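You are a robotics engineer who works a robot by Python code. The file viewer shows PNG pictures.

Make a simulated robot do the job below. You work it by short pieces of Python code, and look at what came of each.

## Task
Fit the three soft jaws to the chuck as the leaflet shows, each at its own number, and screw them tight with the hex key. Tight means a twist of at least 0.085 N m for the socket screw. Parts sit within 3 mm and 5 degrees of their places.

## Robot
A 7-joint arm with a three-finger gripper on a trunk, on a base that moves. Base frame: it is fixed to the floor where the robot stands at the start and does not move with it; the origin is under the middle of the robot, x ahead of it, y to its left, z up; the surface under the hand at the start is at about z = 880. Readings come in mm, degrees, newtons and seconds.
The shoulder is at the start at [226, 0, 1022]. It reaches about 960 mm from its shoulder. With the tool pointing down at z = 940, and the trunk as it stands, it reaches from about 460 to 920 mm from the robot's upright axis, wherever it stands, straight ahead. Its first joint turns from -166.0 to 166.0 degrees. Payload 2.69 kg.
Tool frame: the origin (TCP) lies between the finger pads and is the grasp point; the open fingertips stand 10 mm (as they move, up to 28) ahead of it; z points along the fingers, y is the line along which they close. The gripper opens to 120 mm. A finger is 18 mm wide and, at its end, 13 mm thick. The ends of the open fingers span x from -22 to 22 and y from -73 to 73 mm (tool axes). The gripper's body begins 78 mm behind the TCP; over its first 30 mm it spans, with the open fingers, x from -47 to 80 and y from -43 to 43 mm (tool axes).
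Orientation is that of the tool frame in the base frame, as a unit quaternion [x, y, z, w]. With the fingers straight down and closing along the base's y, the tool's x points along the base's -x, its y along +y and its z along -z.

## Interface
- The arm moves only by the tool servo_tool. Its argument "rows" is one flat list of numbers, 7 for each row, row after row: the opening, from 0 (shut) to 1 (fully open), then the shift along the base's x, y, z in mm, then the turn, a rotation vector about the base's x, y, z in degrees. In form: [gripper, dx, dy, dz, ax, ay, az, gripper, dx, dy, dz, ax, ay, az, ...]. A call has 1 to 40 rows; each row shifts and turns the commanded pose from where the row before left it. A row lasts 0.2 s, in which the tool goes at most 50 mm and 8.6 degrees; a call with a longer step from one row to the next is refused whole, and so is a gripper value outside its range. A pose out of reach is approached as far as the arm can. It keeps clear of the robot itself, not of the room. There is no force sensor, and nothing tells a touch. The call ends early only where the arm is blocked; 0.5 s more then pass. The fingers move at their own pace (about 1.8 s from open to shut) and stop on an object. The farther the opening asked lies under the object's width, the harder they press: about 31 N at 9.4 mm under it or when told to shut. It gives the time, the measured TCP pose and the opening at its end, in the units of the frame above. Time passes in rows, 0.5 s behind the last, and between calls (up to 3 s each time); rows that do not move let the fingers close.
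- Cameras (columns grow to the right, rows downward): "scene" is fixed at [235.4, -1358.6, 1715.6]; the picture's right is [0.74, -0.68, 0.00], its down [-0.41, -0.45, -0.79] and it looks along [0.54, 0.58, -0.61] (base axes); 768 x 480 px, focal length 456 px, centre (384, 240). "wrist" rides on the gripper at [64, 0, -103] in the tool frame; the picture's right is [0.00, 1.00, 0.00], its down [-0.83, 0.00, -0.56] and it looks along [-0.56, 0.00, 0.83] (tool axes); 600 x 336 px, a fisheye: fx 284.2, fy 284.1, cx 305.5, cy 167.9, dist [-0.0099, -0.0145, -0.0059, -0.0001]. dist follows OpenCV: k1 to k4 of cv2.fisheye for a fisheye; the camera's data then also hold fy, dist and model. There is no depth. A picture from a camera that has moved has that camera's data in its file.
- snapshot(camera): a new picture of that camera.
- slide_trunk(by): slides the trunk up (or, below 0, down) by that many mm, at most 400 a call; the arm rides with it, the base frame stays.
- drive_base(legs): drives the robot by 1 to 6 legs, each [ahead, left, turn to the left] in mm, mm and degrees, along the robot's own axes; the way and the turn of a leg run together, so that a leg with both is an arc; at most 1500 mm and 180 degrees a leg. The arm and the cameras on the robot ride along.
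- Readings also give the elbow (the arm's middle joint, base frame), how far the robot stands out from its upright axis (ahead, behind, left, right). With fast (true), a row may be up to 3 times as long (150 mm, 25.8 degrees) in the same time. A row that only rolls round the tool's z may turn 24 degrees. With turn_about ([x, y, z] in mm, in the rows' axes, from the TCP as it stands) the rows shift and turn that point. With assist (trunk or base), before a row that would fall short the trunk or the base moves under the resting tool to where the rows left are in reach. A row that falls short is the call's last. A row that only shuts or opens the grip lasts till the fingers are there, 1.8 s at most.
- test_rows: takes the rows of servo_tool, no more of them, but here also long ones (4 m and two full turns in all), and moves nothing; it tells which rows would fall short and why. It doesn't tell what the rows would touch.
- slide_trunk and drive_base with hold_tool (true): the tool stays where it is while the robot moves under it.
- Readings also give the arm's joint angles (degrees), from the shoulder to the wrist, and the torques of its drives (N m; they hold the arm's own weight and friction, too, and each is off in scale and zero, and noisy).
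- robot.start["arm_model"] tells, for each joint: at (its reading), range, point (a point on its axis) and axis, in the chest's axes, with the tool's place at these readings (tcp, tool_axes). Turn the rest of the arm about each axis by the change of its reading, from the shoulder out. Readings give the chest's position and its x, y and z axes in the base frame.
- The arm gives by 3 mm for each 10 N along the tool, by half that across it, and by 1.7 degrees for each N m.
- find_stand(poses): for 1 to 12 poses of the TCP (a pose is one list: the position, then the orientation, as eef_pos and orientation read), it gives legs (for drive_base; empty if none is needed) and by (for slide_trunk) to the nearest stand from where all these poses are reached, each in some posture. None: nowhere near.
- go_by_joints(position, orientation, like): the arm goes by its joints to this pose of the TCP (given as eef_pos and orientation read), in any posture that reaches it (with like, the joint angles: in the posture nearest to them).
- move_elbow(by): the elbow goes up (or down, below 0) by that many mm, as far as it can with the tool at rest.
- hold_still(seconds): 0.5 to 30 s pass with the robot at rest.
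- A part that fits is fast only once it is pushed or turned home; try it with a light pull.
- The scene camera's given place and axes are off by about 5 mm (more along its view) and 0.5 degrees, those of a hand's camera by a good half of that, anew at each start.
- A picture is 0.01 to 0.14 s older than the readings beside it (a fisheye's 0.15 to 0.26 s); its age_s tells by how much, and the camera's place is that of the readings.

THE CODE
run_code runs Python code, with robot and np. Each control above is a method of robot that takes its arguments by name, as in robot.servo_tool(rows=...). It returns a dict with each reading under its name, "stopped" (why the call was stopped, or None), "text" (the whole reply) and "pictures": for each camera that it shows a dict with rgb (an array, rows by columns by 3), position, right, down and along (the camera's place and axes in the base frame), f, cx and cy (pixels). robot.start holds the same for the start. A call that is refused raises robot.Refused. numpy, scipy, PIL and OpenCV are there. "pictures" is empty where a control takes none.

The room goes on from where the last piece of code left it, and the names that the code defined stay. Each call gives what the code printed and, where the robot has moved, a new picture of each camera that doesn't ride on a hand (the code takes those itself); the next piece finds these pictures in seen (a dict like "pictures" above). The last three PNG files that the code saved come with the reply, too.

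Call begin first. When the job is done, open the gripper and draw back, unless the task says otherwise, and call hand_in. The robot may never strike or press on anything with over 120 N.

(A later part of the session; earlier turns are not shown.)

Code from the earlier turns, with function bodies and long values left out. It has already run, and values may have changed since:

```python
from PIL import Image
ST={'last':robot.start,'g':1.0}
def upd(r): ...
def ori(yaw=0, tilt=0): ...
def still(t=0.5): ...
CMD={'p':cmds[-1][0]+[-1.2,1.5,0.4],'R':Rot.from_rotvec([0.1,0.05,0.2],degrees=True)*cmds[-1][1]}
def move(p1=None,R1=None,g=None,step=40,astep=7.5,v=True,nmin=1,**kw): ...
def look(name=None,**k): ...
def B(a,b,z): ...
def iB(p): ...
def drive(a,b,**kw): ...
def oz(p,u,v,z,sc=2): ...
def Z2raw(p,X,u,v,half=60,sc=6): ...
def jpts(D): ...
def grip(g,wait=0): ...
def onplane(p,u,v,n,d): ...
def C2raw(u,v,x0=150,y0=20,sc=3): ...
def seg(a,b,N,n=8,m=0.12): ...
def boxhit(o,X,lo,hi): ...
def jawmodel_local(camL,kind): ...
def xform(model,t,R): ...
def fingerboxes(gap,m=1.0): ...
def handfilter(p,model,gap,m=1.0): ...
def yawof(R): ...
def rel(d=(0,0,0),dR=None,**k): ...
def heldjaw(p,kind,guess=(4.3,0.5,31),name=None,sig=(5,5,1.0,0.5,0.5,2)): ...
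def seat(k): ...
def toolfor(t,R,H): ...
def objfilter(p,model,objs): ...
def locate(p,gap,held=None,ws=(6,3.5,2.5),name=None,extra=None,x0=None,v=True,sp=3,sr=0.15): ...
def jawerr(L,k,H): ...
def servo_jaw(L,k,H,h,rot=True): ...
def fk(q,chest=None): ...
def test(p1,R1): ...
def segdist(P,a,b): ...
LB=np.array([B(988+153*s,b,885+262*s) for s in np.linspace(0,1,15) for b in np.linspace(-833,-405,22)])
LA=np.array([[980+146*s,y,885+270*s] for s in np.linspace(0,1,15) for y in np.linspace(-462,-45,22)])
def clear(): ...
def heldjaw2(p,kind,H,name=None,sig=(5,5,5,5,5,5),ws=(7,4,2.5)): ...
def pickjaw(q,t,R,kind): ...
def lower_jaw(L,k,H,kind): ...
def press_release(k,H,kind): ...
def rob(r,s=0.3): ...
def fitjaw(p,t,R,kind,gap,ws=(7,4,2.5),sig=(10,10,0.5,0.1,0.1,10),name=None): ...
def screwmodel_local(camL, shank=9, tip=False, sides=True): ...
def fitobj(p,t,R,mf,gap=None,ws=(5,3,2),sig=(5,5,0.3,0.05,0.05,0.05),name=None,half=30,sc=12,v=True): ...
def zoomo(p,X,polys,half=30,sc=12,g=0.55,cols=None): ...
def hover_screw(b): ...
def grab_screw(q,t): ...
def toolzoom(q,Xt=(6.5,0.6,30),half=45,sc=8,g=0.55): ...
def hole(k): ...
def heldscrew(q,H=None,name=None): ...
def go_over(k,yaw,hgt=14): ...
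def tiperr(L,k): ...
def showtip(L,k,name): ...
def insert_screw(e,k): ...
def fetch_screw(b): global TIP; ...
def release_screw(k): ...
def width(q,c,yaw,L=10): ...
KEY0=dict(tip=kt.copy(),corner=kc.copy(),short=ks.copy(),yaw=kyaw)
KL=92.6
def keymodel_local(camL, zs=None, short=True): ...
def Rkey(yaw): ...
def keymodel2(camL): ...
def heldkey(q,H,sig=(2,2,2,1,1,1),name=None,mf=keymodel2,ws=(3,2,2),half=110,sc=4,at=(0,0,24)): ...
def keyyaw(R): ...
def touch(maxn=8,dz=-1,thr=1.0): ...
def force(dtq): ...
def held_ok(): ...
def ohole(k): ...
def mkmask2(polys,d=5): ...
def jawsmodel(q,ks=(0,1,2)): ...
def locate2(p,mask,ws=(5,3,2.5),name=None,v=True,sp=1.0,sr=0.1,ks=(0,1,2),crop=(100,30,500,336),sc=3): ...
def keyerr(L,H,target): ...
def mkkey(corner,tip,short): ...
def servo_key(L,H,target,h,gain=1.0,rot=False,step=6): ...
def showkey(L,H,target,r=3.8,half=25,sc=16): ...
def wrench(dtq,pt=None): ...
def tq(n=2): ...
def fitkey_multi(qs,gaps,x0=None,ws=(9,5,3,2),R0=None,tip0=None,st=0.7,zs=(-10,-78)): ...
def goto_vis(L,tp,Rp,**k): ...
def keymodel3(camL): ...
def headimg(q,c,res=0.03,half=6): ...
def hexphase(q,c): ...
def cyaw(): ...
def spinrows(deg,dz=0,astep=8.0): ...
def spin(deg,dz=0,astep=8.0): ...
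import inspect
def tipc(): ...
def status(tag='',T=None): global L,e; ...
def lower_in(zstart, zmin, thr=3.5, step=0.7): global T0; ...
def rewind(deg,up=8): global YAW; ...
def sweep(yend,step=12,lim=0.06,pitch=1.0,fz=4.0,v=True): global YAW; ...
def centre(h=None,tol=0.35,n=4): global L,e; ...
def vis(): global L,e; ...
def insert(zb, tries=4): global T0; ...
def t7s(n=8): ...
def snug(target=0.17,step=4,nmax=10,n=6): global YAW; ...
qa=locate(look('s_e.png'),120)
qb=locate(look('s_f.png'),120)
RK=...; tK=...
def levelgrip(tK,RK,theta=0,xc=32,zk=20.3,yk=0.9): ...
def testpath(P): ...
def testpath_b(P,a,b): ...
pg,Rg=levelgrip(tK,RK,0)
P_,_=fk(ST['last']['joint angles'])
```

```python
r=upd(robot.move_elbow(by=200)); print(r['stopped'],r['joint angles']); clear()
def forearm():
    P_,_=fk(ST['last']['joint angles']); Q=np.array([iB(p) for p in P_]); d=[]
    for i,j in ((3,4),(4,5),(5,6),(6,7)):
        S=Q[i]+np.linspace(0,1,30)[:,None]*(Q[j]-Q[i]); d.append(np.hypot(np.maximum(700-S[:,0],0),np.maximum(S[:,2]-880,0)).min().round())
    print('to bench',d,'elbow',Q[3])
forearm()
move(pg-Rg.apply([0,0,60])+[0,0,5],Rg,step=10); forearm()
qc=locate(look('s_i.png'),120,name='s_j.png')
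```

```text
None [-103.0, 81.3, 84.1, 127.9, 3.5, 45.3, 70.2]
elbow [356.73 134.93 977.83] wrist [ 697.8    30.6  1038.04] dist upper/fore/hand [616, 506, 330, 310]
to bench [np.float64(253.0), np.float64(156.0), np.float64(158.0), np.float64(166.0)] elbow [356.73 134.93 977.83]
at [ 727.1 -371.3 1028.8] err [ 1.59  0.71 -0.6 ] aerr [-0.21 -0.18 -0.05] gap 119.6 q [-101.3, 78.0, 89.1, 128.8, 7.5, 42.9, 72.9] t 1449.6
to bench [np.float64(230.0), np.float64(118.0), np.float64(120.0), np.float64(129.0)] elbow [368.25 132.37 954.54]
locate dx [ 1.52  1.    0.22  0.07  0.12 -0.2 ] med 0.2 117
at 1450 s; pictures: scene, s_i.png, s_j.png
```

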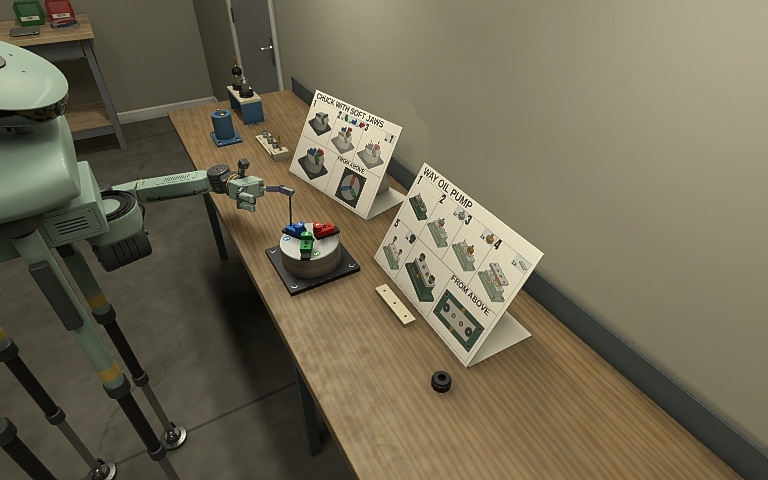

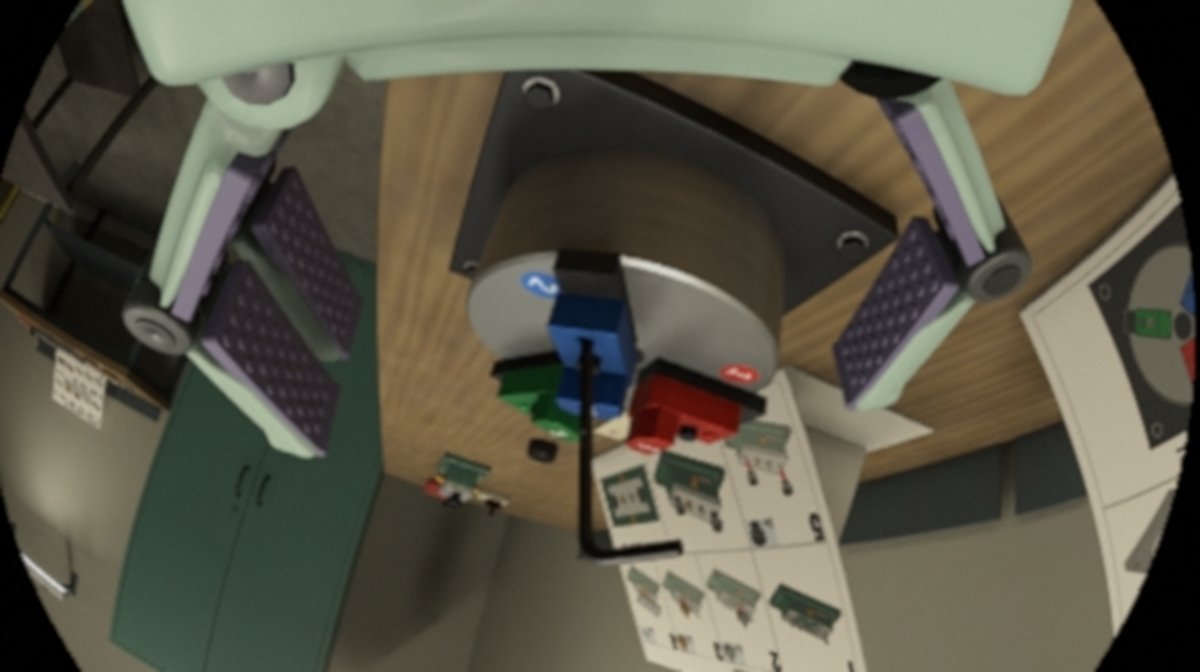

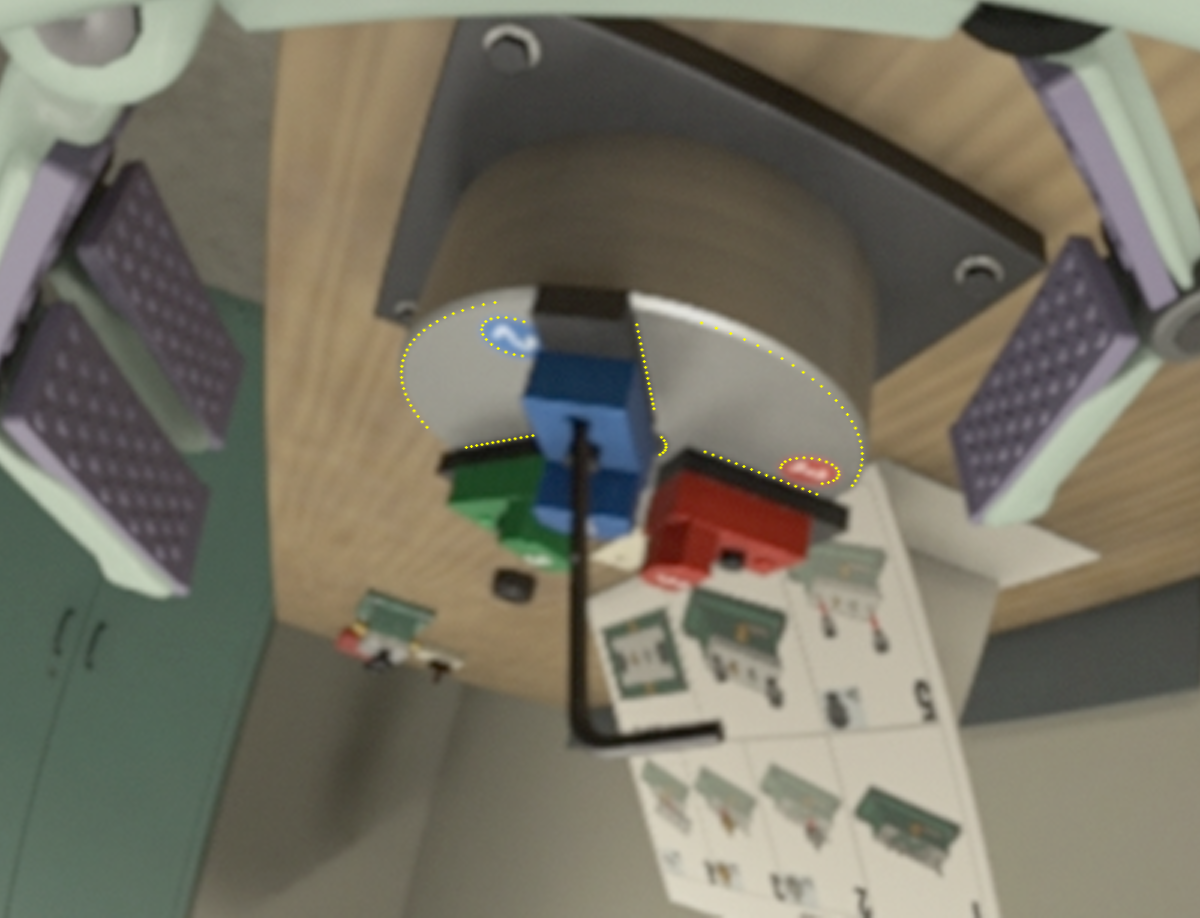

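```python
tK,RK,ims=fitkey_multi([qa,qb,qc],[120]*3,R0=RK,tip0=tK-RK.apply([0,0,KL]),ws=(4,3,2))
pg,Rg=levelgrip(tK,RK,0)
goto_vis(qc,pg-Rg.apply([0,0,20]),Rg,step=8,v=False); forearm()
qd=locate(look('s_k.png'),120)
tK,RK,ims=fitkey_multi([qa,qb,qc,qd],[120]*4,R0=RK,tip0=tK-RK.apply([0,0,KL]),ws=(4,3,2))
Image.fromarray(np.hstack(ims[2:])).save('s_l.png')
tt,Rt=qd['tool']; print('key in tool',Rt.inv().apply(tK-tt),(Rt.inv()*RK).as_matrix().T)
```

```text
x [-0.32 -0.27  0.36 -0.16  0.22  0.02] med 0.15 corner [ 822.05 -276.1  1065.23] axis [16.47 18.96 96.79] short [ 61.15  75.04 -25.1 ]
to bench [np.float64(206.0), np.float64(117.0), np.float64(121.0), np.float64(129.0)] elbow [398.23 135.45 958.22]
locate dx [ 1.25  1.51  0.58  0.    0.23 -0.15] med 0.15 106
x [ 0.06  0.04  0.04 -0.04  0.01 -0.03] med 0.18 corner [ 822.12 -276.   1065.26] axis [16.49 19.02 96.78] short [ 61.18  74.99 -25.16]
key in tool [32.25 -0.63 40.22] [[-0.   -0.86 -0.5 ]
 [-0.    0.5  -0.86]
 [ 1.   -0.   -0.  ]]
at 1452 s; pictures: scene, s_k.png, s_l.png
```

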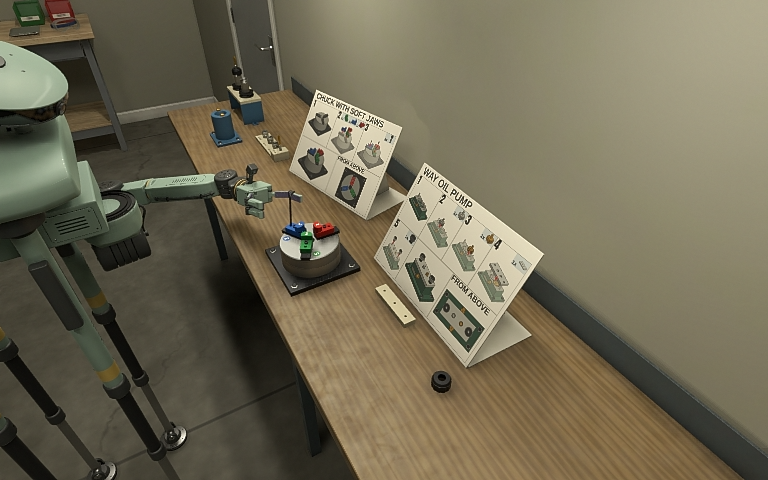

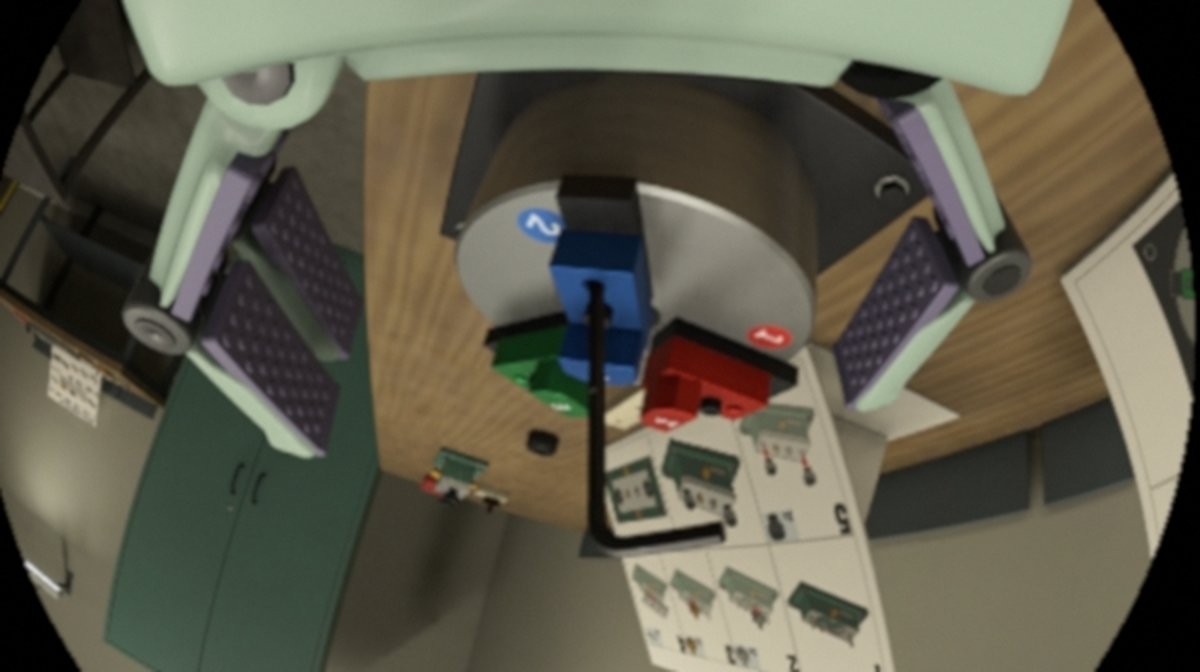

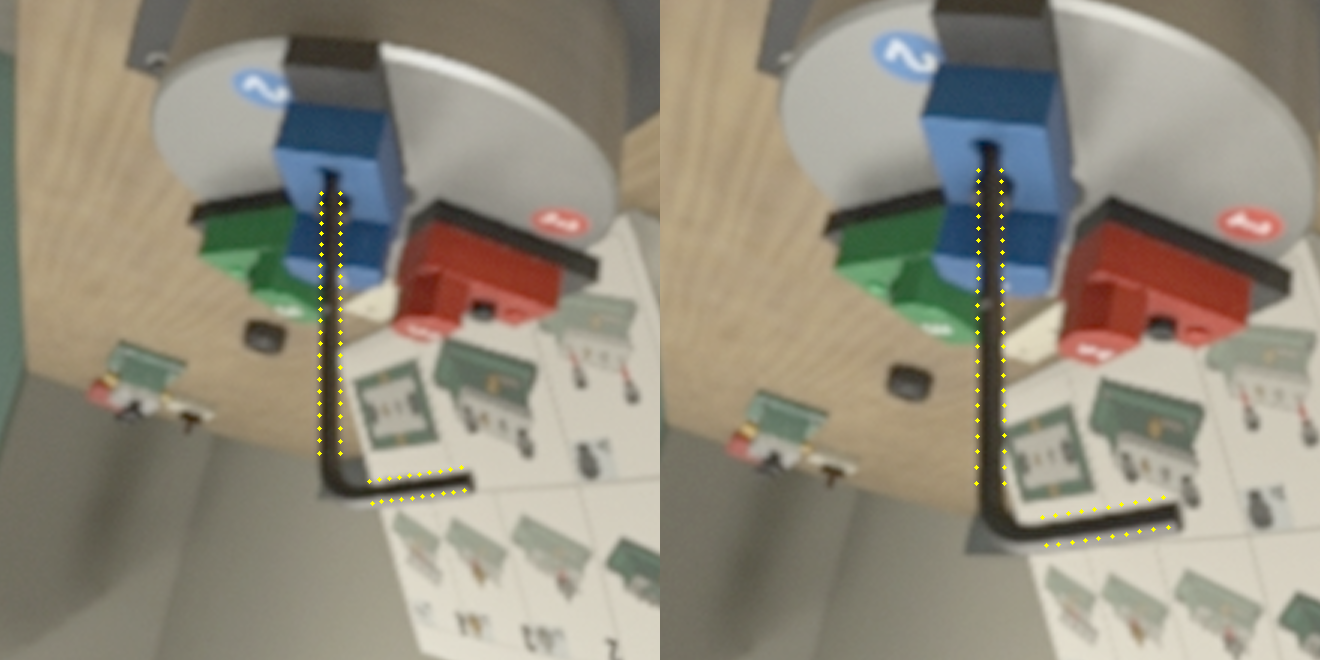

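```python
pg,Rg=levelgrip(tK,RK,0,zk=20.0)
goto_vis(qd,pg,Rg,step=5,v=False); forearm()
qe=locate(look(),120); tt,Rt=qe['tool']; print('key in tool',Rt.inv().apply(tK-tt))
grip(0.16,wait=2); print(ST['last']['finger_gap'])
qf=look('s_m.png')
```

```text
to bench [np.float64(193.0), np.float64(118.0), np.float64(124.0), np.float64(133.0)] elbow [416.85 136.11 960.29]
locate dx [ 0.9   1.43  0.07 -0.01  0.12 -0.18] med 0.16 120
key in tool [31.32  1.52 20.  ]
19.1
at 1457 s; pictures: scene, s_m.png
```

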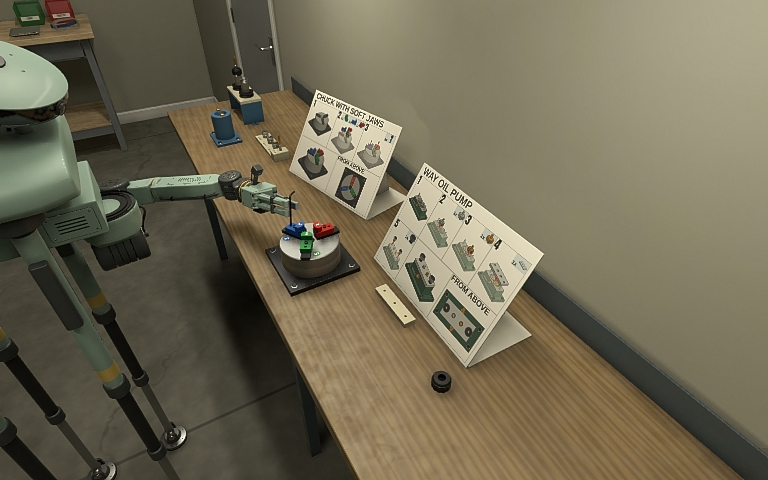

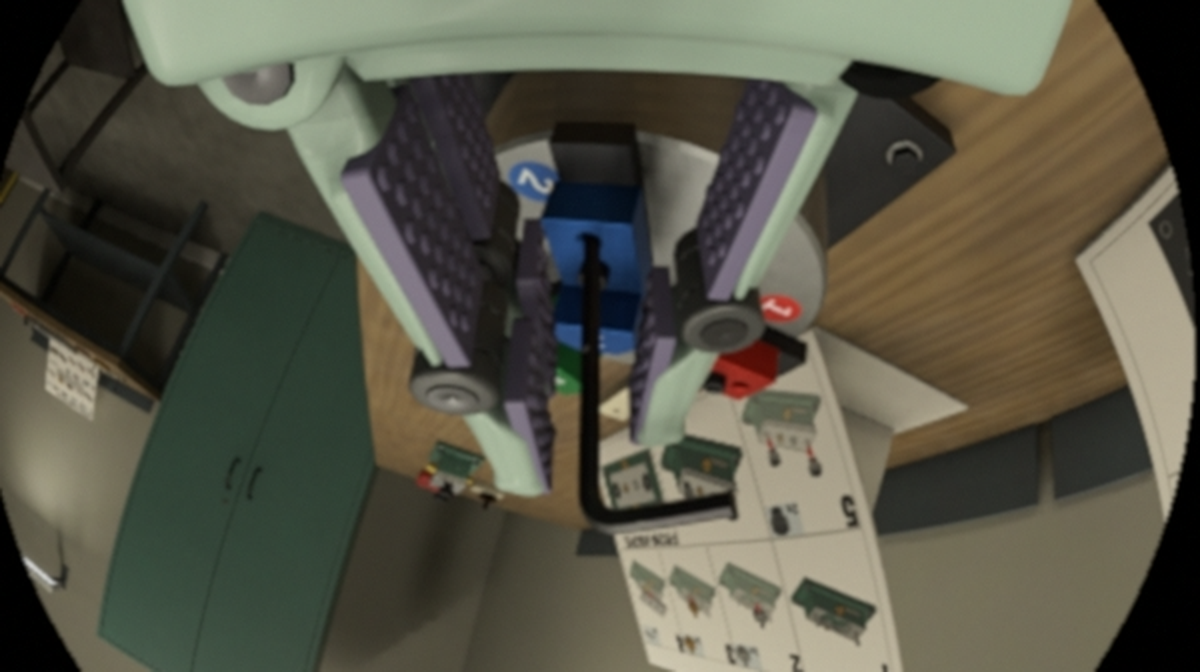

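```python
T0=tq(2)
for g in (0.12,0.085,0.05,0.0):
    r=grip(g,wait=1); print(r['finger_gap'])
still(1.0); print(wrench(tq(2)-T0,CMD['p']))
qf=look('s_n.png'); print(qf['gap'])
H0=(Rt.inv().apply(tK-tt),Rt.inv()*RK)
def mfl(c): return keymodel_local(c,zs=(-8,-22))+keymodel_local(c,zs=(-55,-75),short=False)
h=heldkey(qf,H0,sig=(0.7,1,1,3,1,1),mf=mfl,name='s_o.png',at=(10,0,20))
```

```text
14.9
9.5
6.2
5.5
[-0.73 -0.34  0.25]
5.5
fit dx [ 0.7  -0.16 -0.01  0.83  0.05 -0.  ] med 0.45 mean -0.12 101
corner [32.02  1.37 19.99] axis [100.     0.38  -0.18] short [  0.23 -86.02 -51.  ] tip [-60.57   1.02  20.16]
at 1464 s; pictures: scene, s_n.png, s_o.png
```

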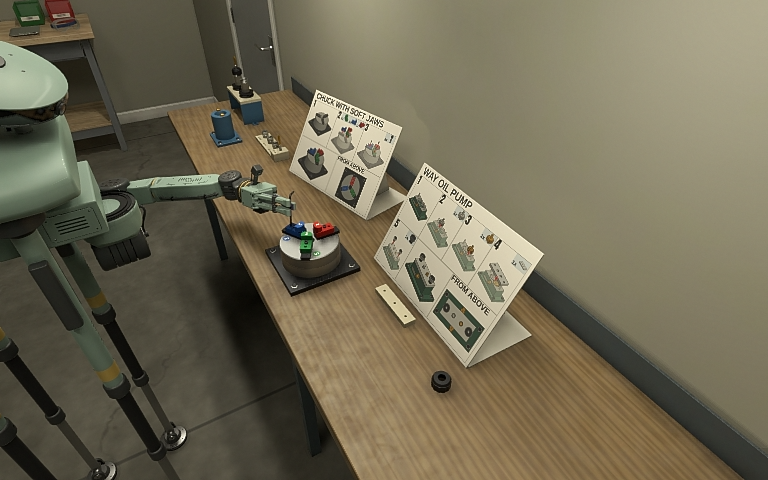

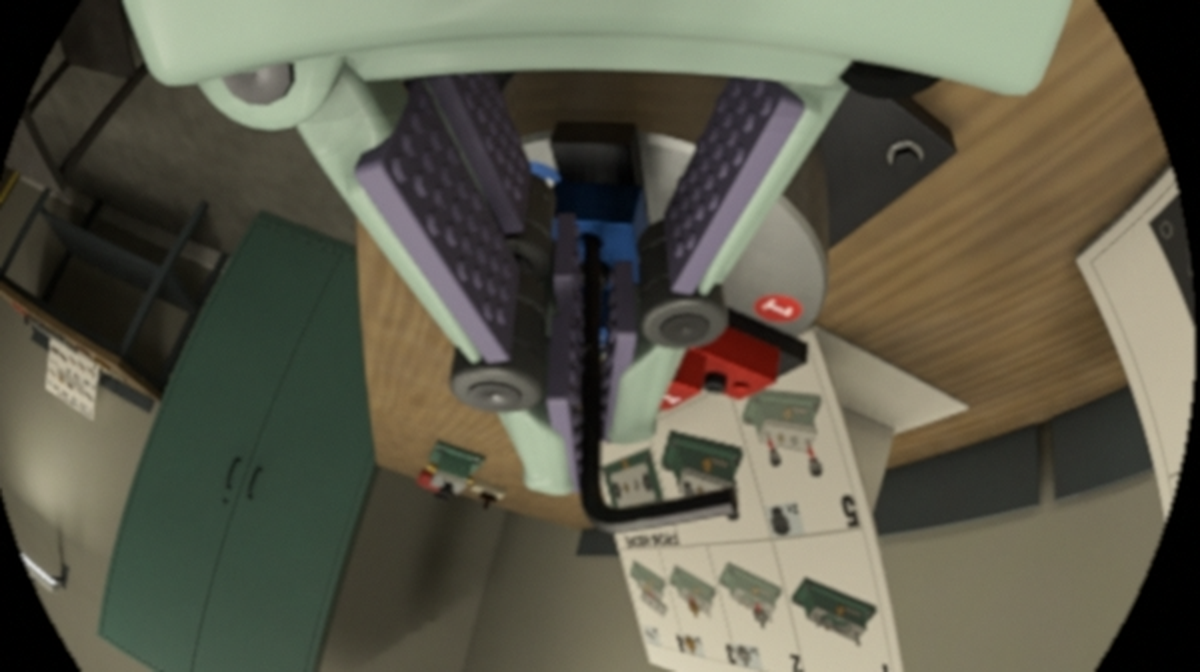

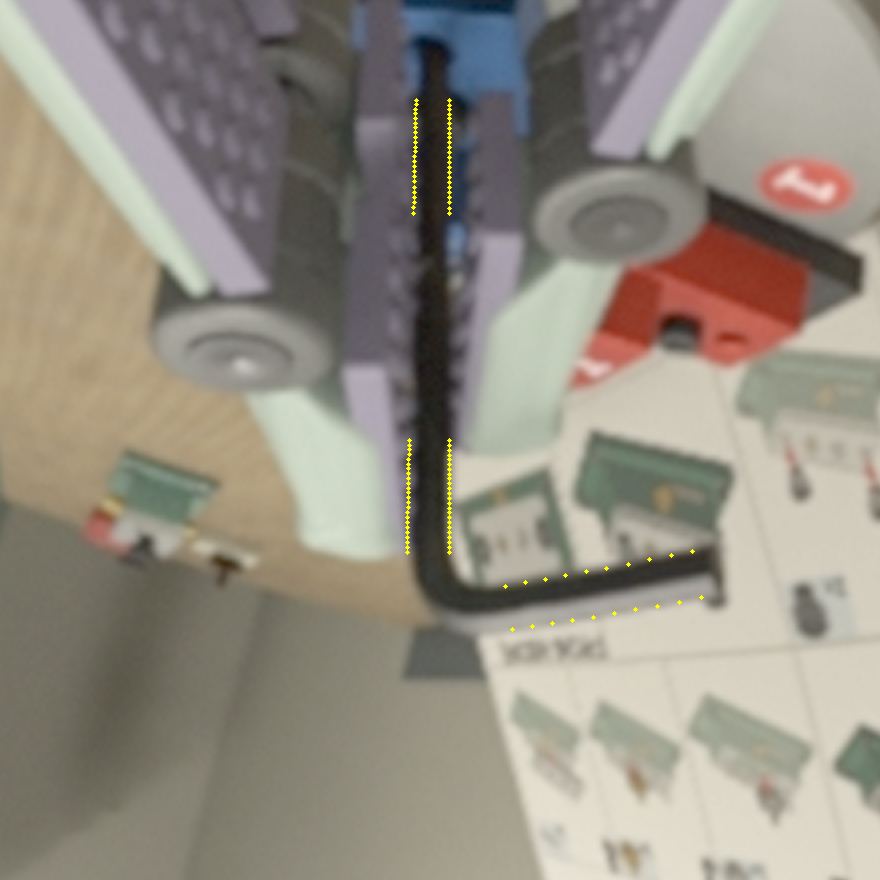

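```python
HL=(h[0],h[1]); ax=CMD['R'].apply([1,0,0])
for i in range(3):
    rel(4*ax,step=2,v=False); held_ok(); print(wrench(tq(1)-T0,CMD['p']),ST['last']['finger_gap'])
rel(10*ax+[0,0,25],step=4,v=False); held_ok()
qg=look('s_p.png'); h=heldkey(qg,HL,sig=(0.7,1,1,3,1,2),mf=mfl,name='s_q.png',at=(10,0,20)); print(qg['gap'])
```

```text
[-0.06 -0.03 -0.27] 5.5
[-0.1  -0.1  -0.35] 5.5
[-0.2  -0.13 -0.2 ] 5.5
fit dx [ 0.19 -0.09 -0.33  1.34  0.33  0.34] med 0.48 mean -0.1 112
corner [32.22  1.28 19.67] axis [99.99  0.98 -0.74] short [  0.44 -84.8  -53.  ] tip [-60.37   0.37  20.35]
5.5
at 1471 s; pictures: scene, s_p.png, s_q.png
```

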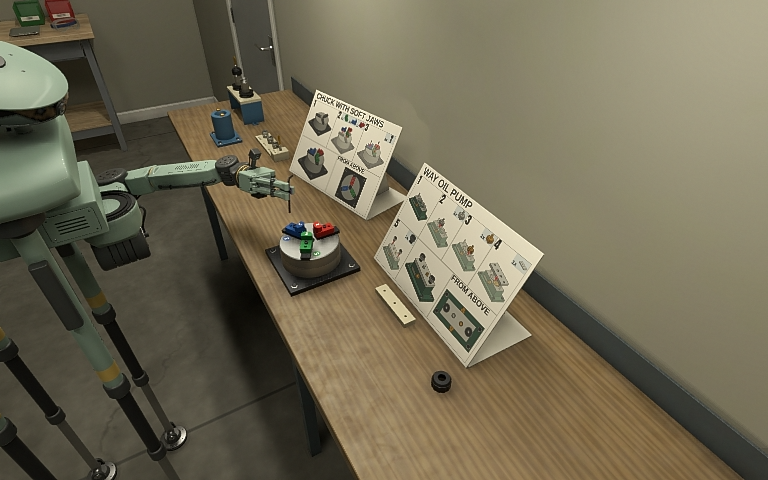

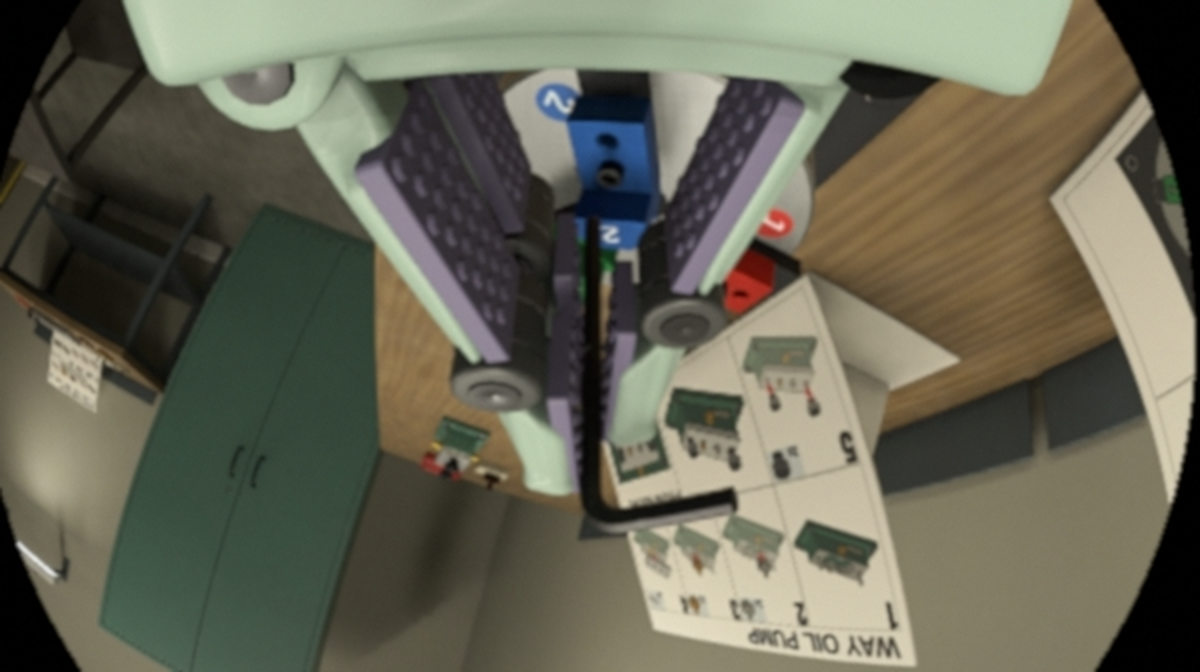

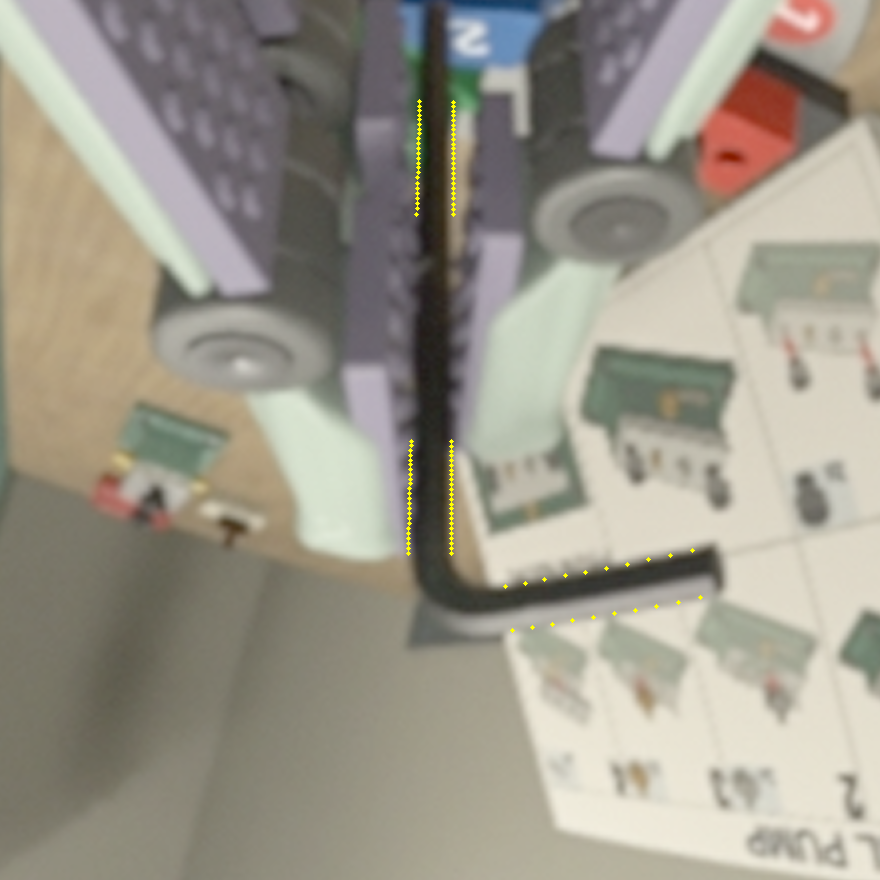

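```python
HL=(np.array([32.1,1.3,19.9]),h[1])
P=[(B(790,-190,1085),CMD['R']),(B(790,-150,1080),ori(105,-50)),(B(800,-130,1080),ori(130,-10)),(B(800,-130,1080),ori(187,0))]
print(testpath(P)[:300])
for p_,R_ in P:
    move(p_,R_,step=10,astep=4,v=False); held_ok(); clear(); forearm(); print(ST['last']['joint angles'],ST['last']['finger_gap'])
qg=look('s_r.png'); h=heldkey(qg,HL,sig=(0.7,1,1,3,1,2),mf=mfl)
```

```text
every row is in reach
elbow [367.04 137.32 985.88] wrist [ 704.31   28.78 1058.74] dist upper/fore/hand [608, 500, 334, 314]
to bench [np.float64(251.0), np.float64(173.0), np.float64(179.0), np.float64(187.0)] elbow [367.04 137.32 985.88]
[-101.1, 82.5, 80.9, 126.8, 2.9, 44.4, 67.2] 5.5
elbow [ 380.58  125.08 1133.9 ] wrist [ 709.61   11.83 1232.68] dist upper/fore/hand [623, 558, 416, 303]
to bench [np.float64(361.0), np.float64(339.0), np.float64(308.0), np.float64(201.0)] elbow [ 380.58  125.08 1133.9 ]
[-98.9, 104.9, 65.3, 118.3, 32.6, 64.4, 42.2] 5.5
elbow [ 499.96   94.77 1178.48] wrist [ 768.47 -106.28 1313.85] dist upper/fore/hand [555, 507, 426, 292]
to bench [np.float64(359.0), np.float64(369.0), np.float64(365.0), np.float64(202.0)] elbow [ 499.96   94.77 1178.48]
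[-77.9, 112.3, 58.9, 109.3, 58.0, 99.2, -4.3] 5.5
elbow [ 524.47   74.81 1205.48] wrist [ 801.98 -129.61 1315.22] dist upper/fore/hand [550, 496, 402, 290]
to bench [np.float64(369.0), np.float64(381.0), np.float64(365.0), np.float64(200.0)] elbow [ 524.47   74.81 1205.48]
[-73.2, 117.1, 64.4, 105.2, 56.2, 104.7, -60.7] 5.5
fit dx [ 0.09 -0.09 -0.14  1.23 -0.17  0.09] med 0.25 mean -0.08 102
corner [32.19  1.21 19.76] axis [99.99  1.16 -0.42] short [  0.74 -83.64 -54.81] tip [-60.4    0.14  20.15]
at 1484 s; pictures: scene, s_r.png
```

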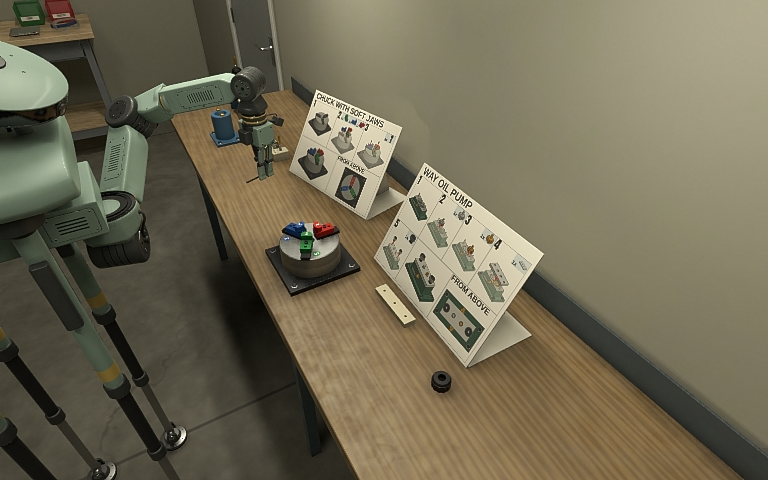

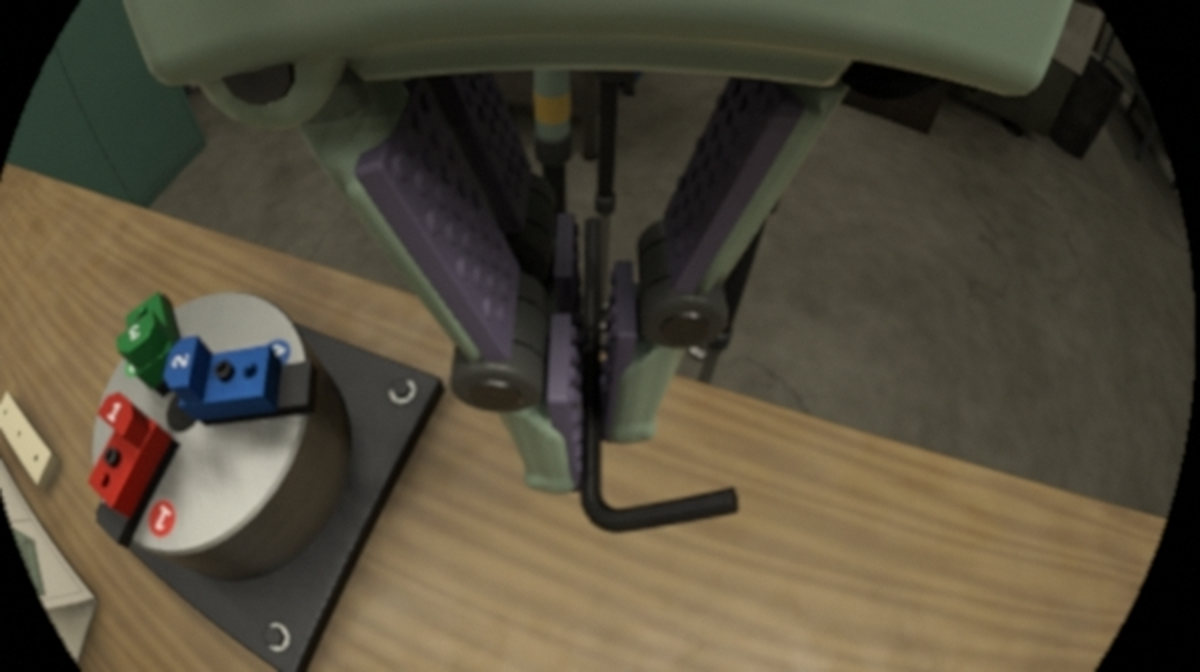

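```python
drive(225,200); held_ok()
drive(310,400); held_ok(); clear()
qh=look('t_a.png'); h=heldkey(qh,HL,sig=(0.7,1,1,3,1,2),mf=mfl)
print(iB(KEY0['tip']),iB(KEY0['corner']),iB(KEY0['short']))
Rp=ori(KEY0['yaw']+180,0); mid=KEY0['corner']-Rp.apply([32.1,1.3,0]); print(iB(mid))
print(testpath([(np.r_[mid[:2],1040],Rp),(np.r_[mid[:2],905],Rp)]))
```

```text
base (array([222.58, 199.86]), -10.9) stopped None tool [ 841.6   293.98 1080.5 ] elbow [ 559.45  494.57 1205.5 ] 1487.7
base (array([313.01, 396.26]), -10.6) stopped None tool [ 928.18  493.52 1081.5 ] elbow [ 649.09  696.43 1206.4 ] 1490.1
elbow [ 649.74  696.72 1206.33] wrist [ 927.58  492.7  1316.06] dist upper/fore/hand [511, 585, 382, 334]
fit dx [-0.04 -0.15  0.79 -0.95  0.63 -0.3 ] med 0.26 mean 0.15 103
corner [32.06  1.15 20.69] axis [99.98  0.43 -1.85] short [ -0.58 -85.66 -51.59] tip [-60.52   0.75  22.41]
[1070.43  480.34  882.  ] [1158.15  510.58  882.21] [1146.25  542.36  882.  ]
[1127.44  501.15  882.21]
every row is in reach
at 1491 s; pictures: scene, t_a.png
```

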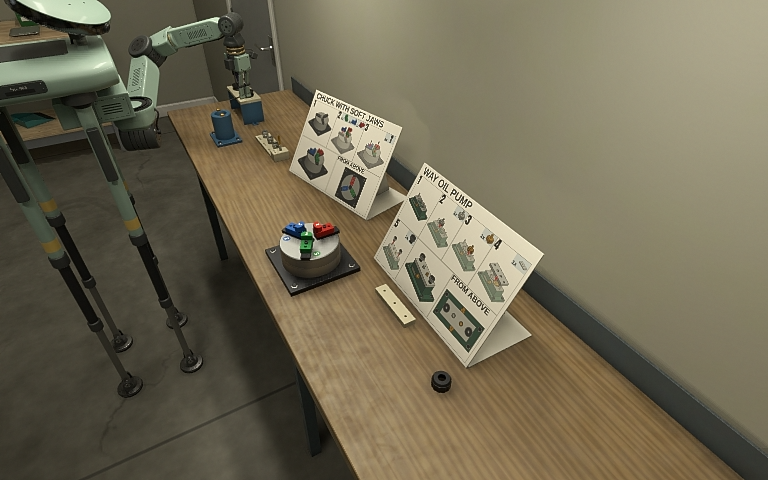

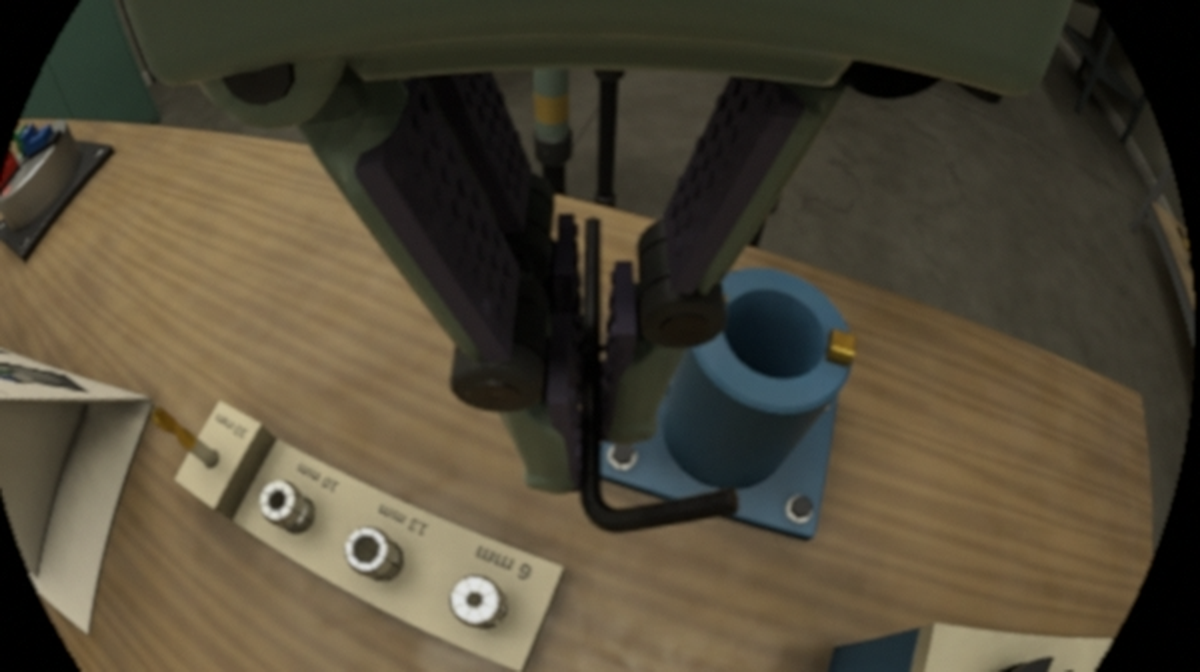

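```python
def armpts():
    P_,_=fk(ST['last']['joint angles']); print([list(np.round(iB(p))) for p in P_[3:]],ST['last']['joint angles'])
move(np.r_[mid[:2],1060],Rp,step=15,v=False); held_ok(); armpts()
move(np.r_[mid[:2],985],Rp,step=12,v=False); held_ok(); armpts()
qi=look('t_b.png')
im=Image.fromarray(robot.snapshot(camera='scene')['pictures']['scene']['rgb']).crop((120,0,360,200)).resize((960,800),Image.LANCZOS); im.save('t_c.png')
```

```text
[[np.float64(798.0), np.float64(600.0), np.float64(1183.0)], [np.float64(909.0), np.float64(590.0), np.float64(1227.0)], [np.float64(1127.0), np.float64(501.0), np.float64(1295.0)], [np.float64(1127.0), np.float64(501.0), np.float64(1225.0)], [np.float64(1127.0), np.float64(501.0), np.float64(1060.0)]] [-41.7, 114.9, 84.4, 61.5, 70.2, 106.3, -41.8]
[[np.float64(795.0), np.float64(625.0), np.float64(1151.0)], [np.float64(910.0), np.float64(607.0), np.float64(1180.0)], [np.float64(1128.0), np.float64(502.0), np.float64(1221.0)], [np.float64(1127.0), np.float64(501.0), np.float64(1151.0)], [np.float64(1127.0), np.float64(501.0), np.float64(985.0)]] [-45.1, 109.5, 86.6, 70.4, 72.3, 99.6, -45.3]
at 1496 s; pictures: scene, t_b.png, t_c.png
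```

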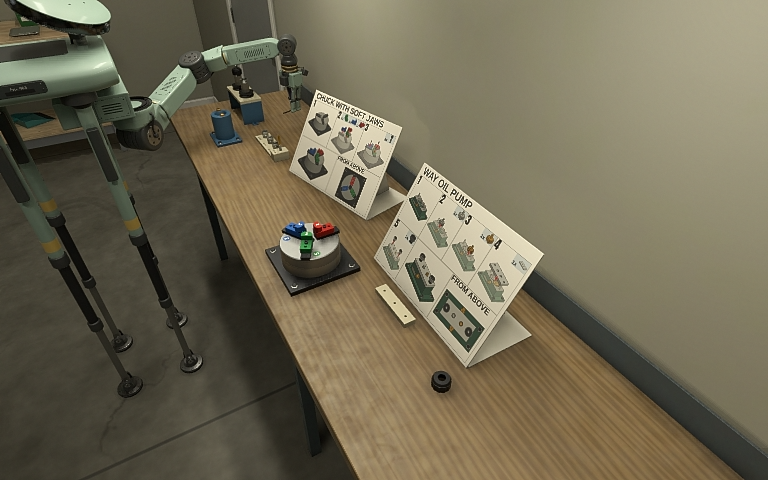

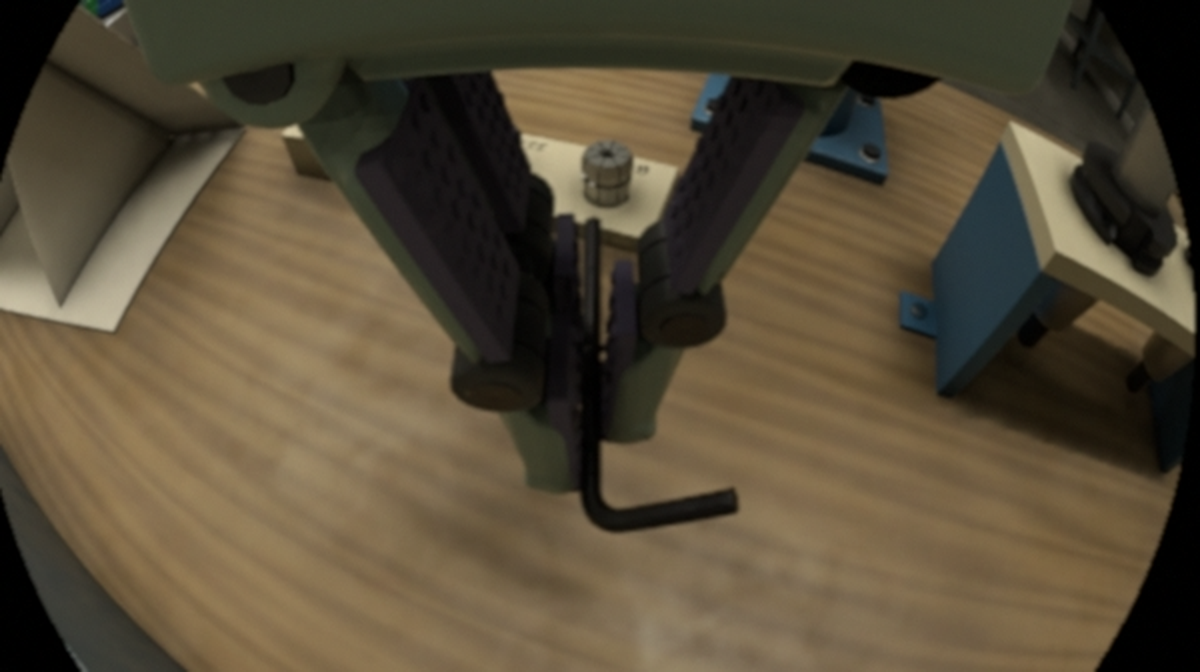

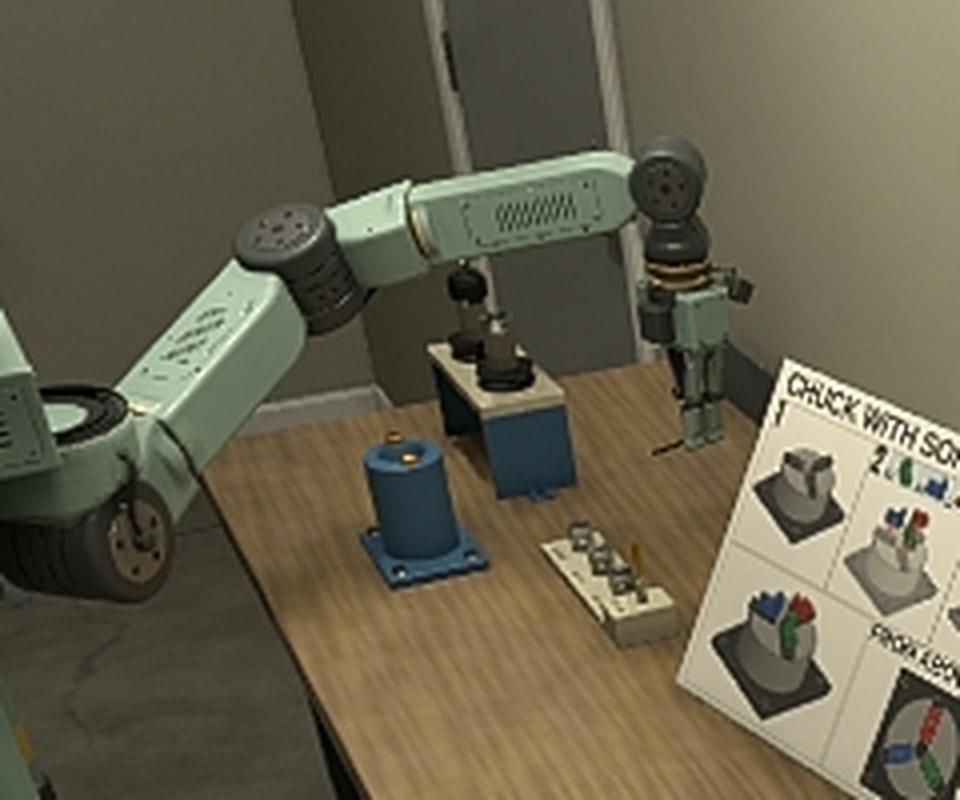

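```python
move(np.r_[mid[:2],945],Rp,step=10,v=False); held_ok()
r=upd(robot.move_elbow(by=40)); armpts(); held_ok()
move(np.r_[mid[:2],914],Rp,step=6,v=False); held_ok(); armpts()
T0=tq(3)
for i in range(11):
    r=rel([0,0,-1],v=False); f=wrench((np.array(r['joint torques'])+tq(1))/2-T0,CMD['p']); print(round(CMD['p'][2],1),r['eef_pos'][2],f,r['finger_gap'])
    if f[2]>1.8: break
qj=look('t_d.png')
```

```text
[[np.float64(786.0), np.float64(620.0), np.float64(1176.0)], [np.float64(904.0), np.float64(602.0), np.float64(1188.0)], [np.float64(1127.0), np.float64(502.0), np.float64(1181.0)], [np.float64(1127.0), np.float64(502.0), np.float64(1111.0)], [np.float64(1127.0), np.float64(501.0), np.float64(945.0)]] [-45.6, 115.1, 99.9, 73.9, 62.9, 88.2, -43.5]
[[np.float64(790.0), np.float64(630.0), np.float64(1151.0)], [np.float64(908.0), np.float64(609.0), np.float64(1159.0)], [np.float64(1128.0), np.float64(501.0), np.float64(1148.0)], [np.float64(1128.0), np.float64(501.0), np.float64(1078.0)], [np.float64(1127.0), np.float64(500.0), np.float64(913.0)]] [-46.3, 110.6, 98.2, 76.0, 67.8, 87.6, -45.5]
913.0 912.9 [-0.16  0.03  0.57] 5.5
912.0 911.5 [-0.12  0.05  0.19] 5.5
911.0 910.9 [-0.23  0.17  0.17] 5.5
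910.0 909.9 [-0.36  0.01  0.58] 5.5
909.0 908.4 [-0.25  0.1   0.42] 5.5
908.0 908.3 [-0.06  0.04  0.58] 5.5
907.0 907.9 [-0.7  -0.28  1.51] 5.5
906.0 907.3 [-0.15 -0.14  2.94] 5.5
at 1509 s; pictures: scene, t_d.png
```

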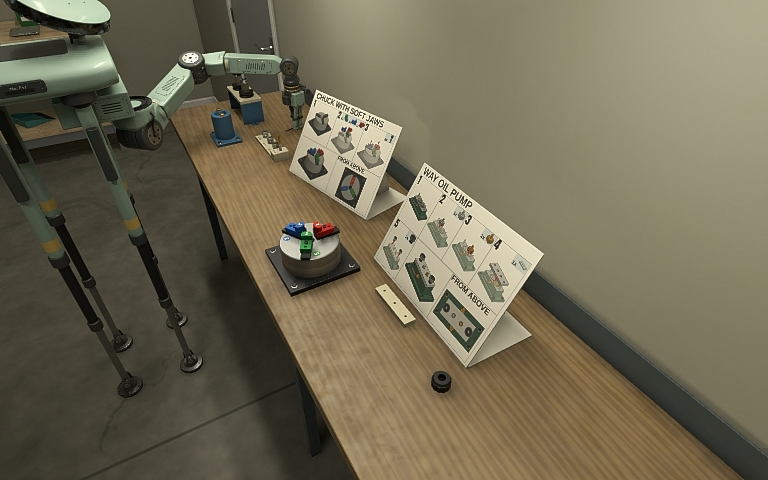

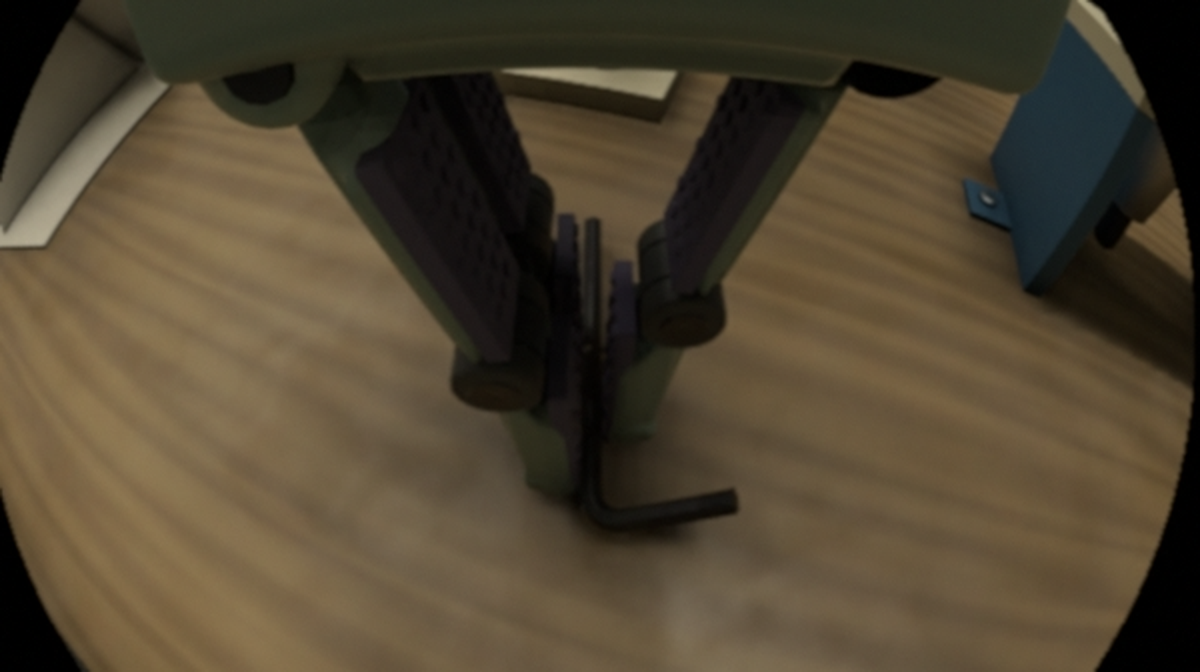

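```python
rel([0,0,1.8],v=False)
for g in (0.035,0.062,0.09,0.13):
    r=grip(g,wait=2); print(r['finger_gap'])
still(0.5); qk=look('t_e.png')
grip(0.25,wait=1)
rel([0,0,12],step=4,v=False); rel([0,0,60],step=12,v=False)
grip(1.0,wait=1)
ql=look()
Image.fromarray(zoomo(ql,(KEY0['tip']+KEY0['corner'])/2,[np.linspace(KEY0['tip'],KEY0['corner'],15),np.linspace(KEY0['corner'],KEY0['short'],6)],130,3)).save('t_f.png')
```

```text
5.5
8.0
10.7
16.1
at 1520 s; pictures: scene, t_e.png, t_f.png
```

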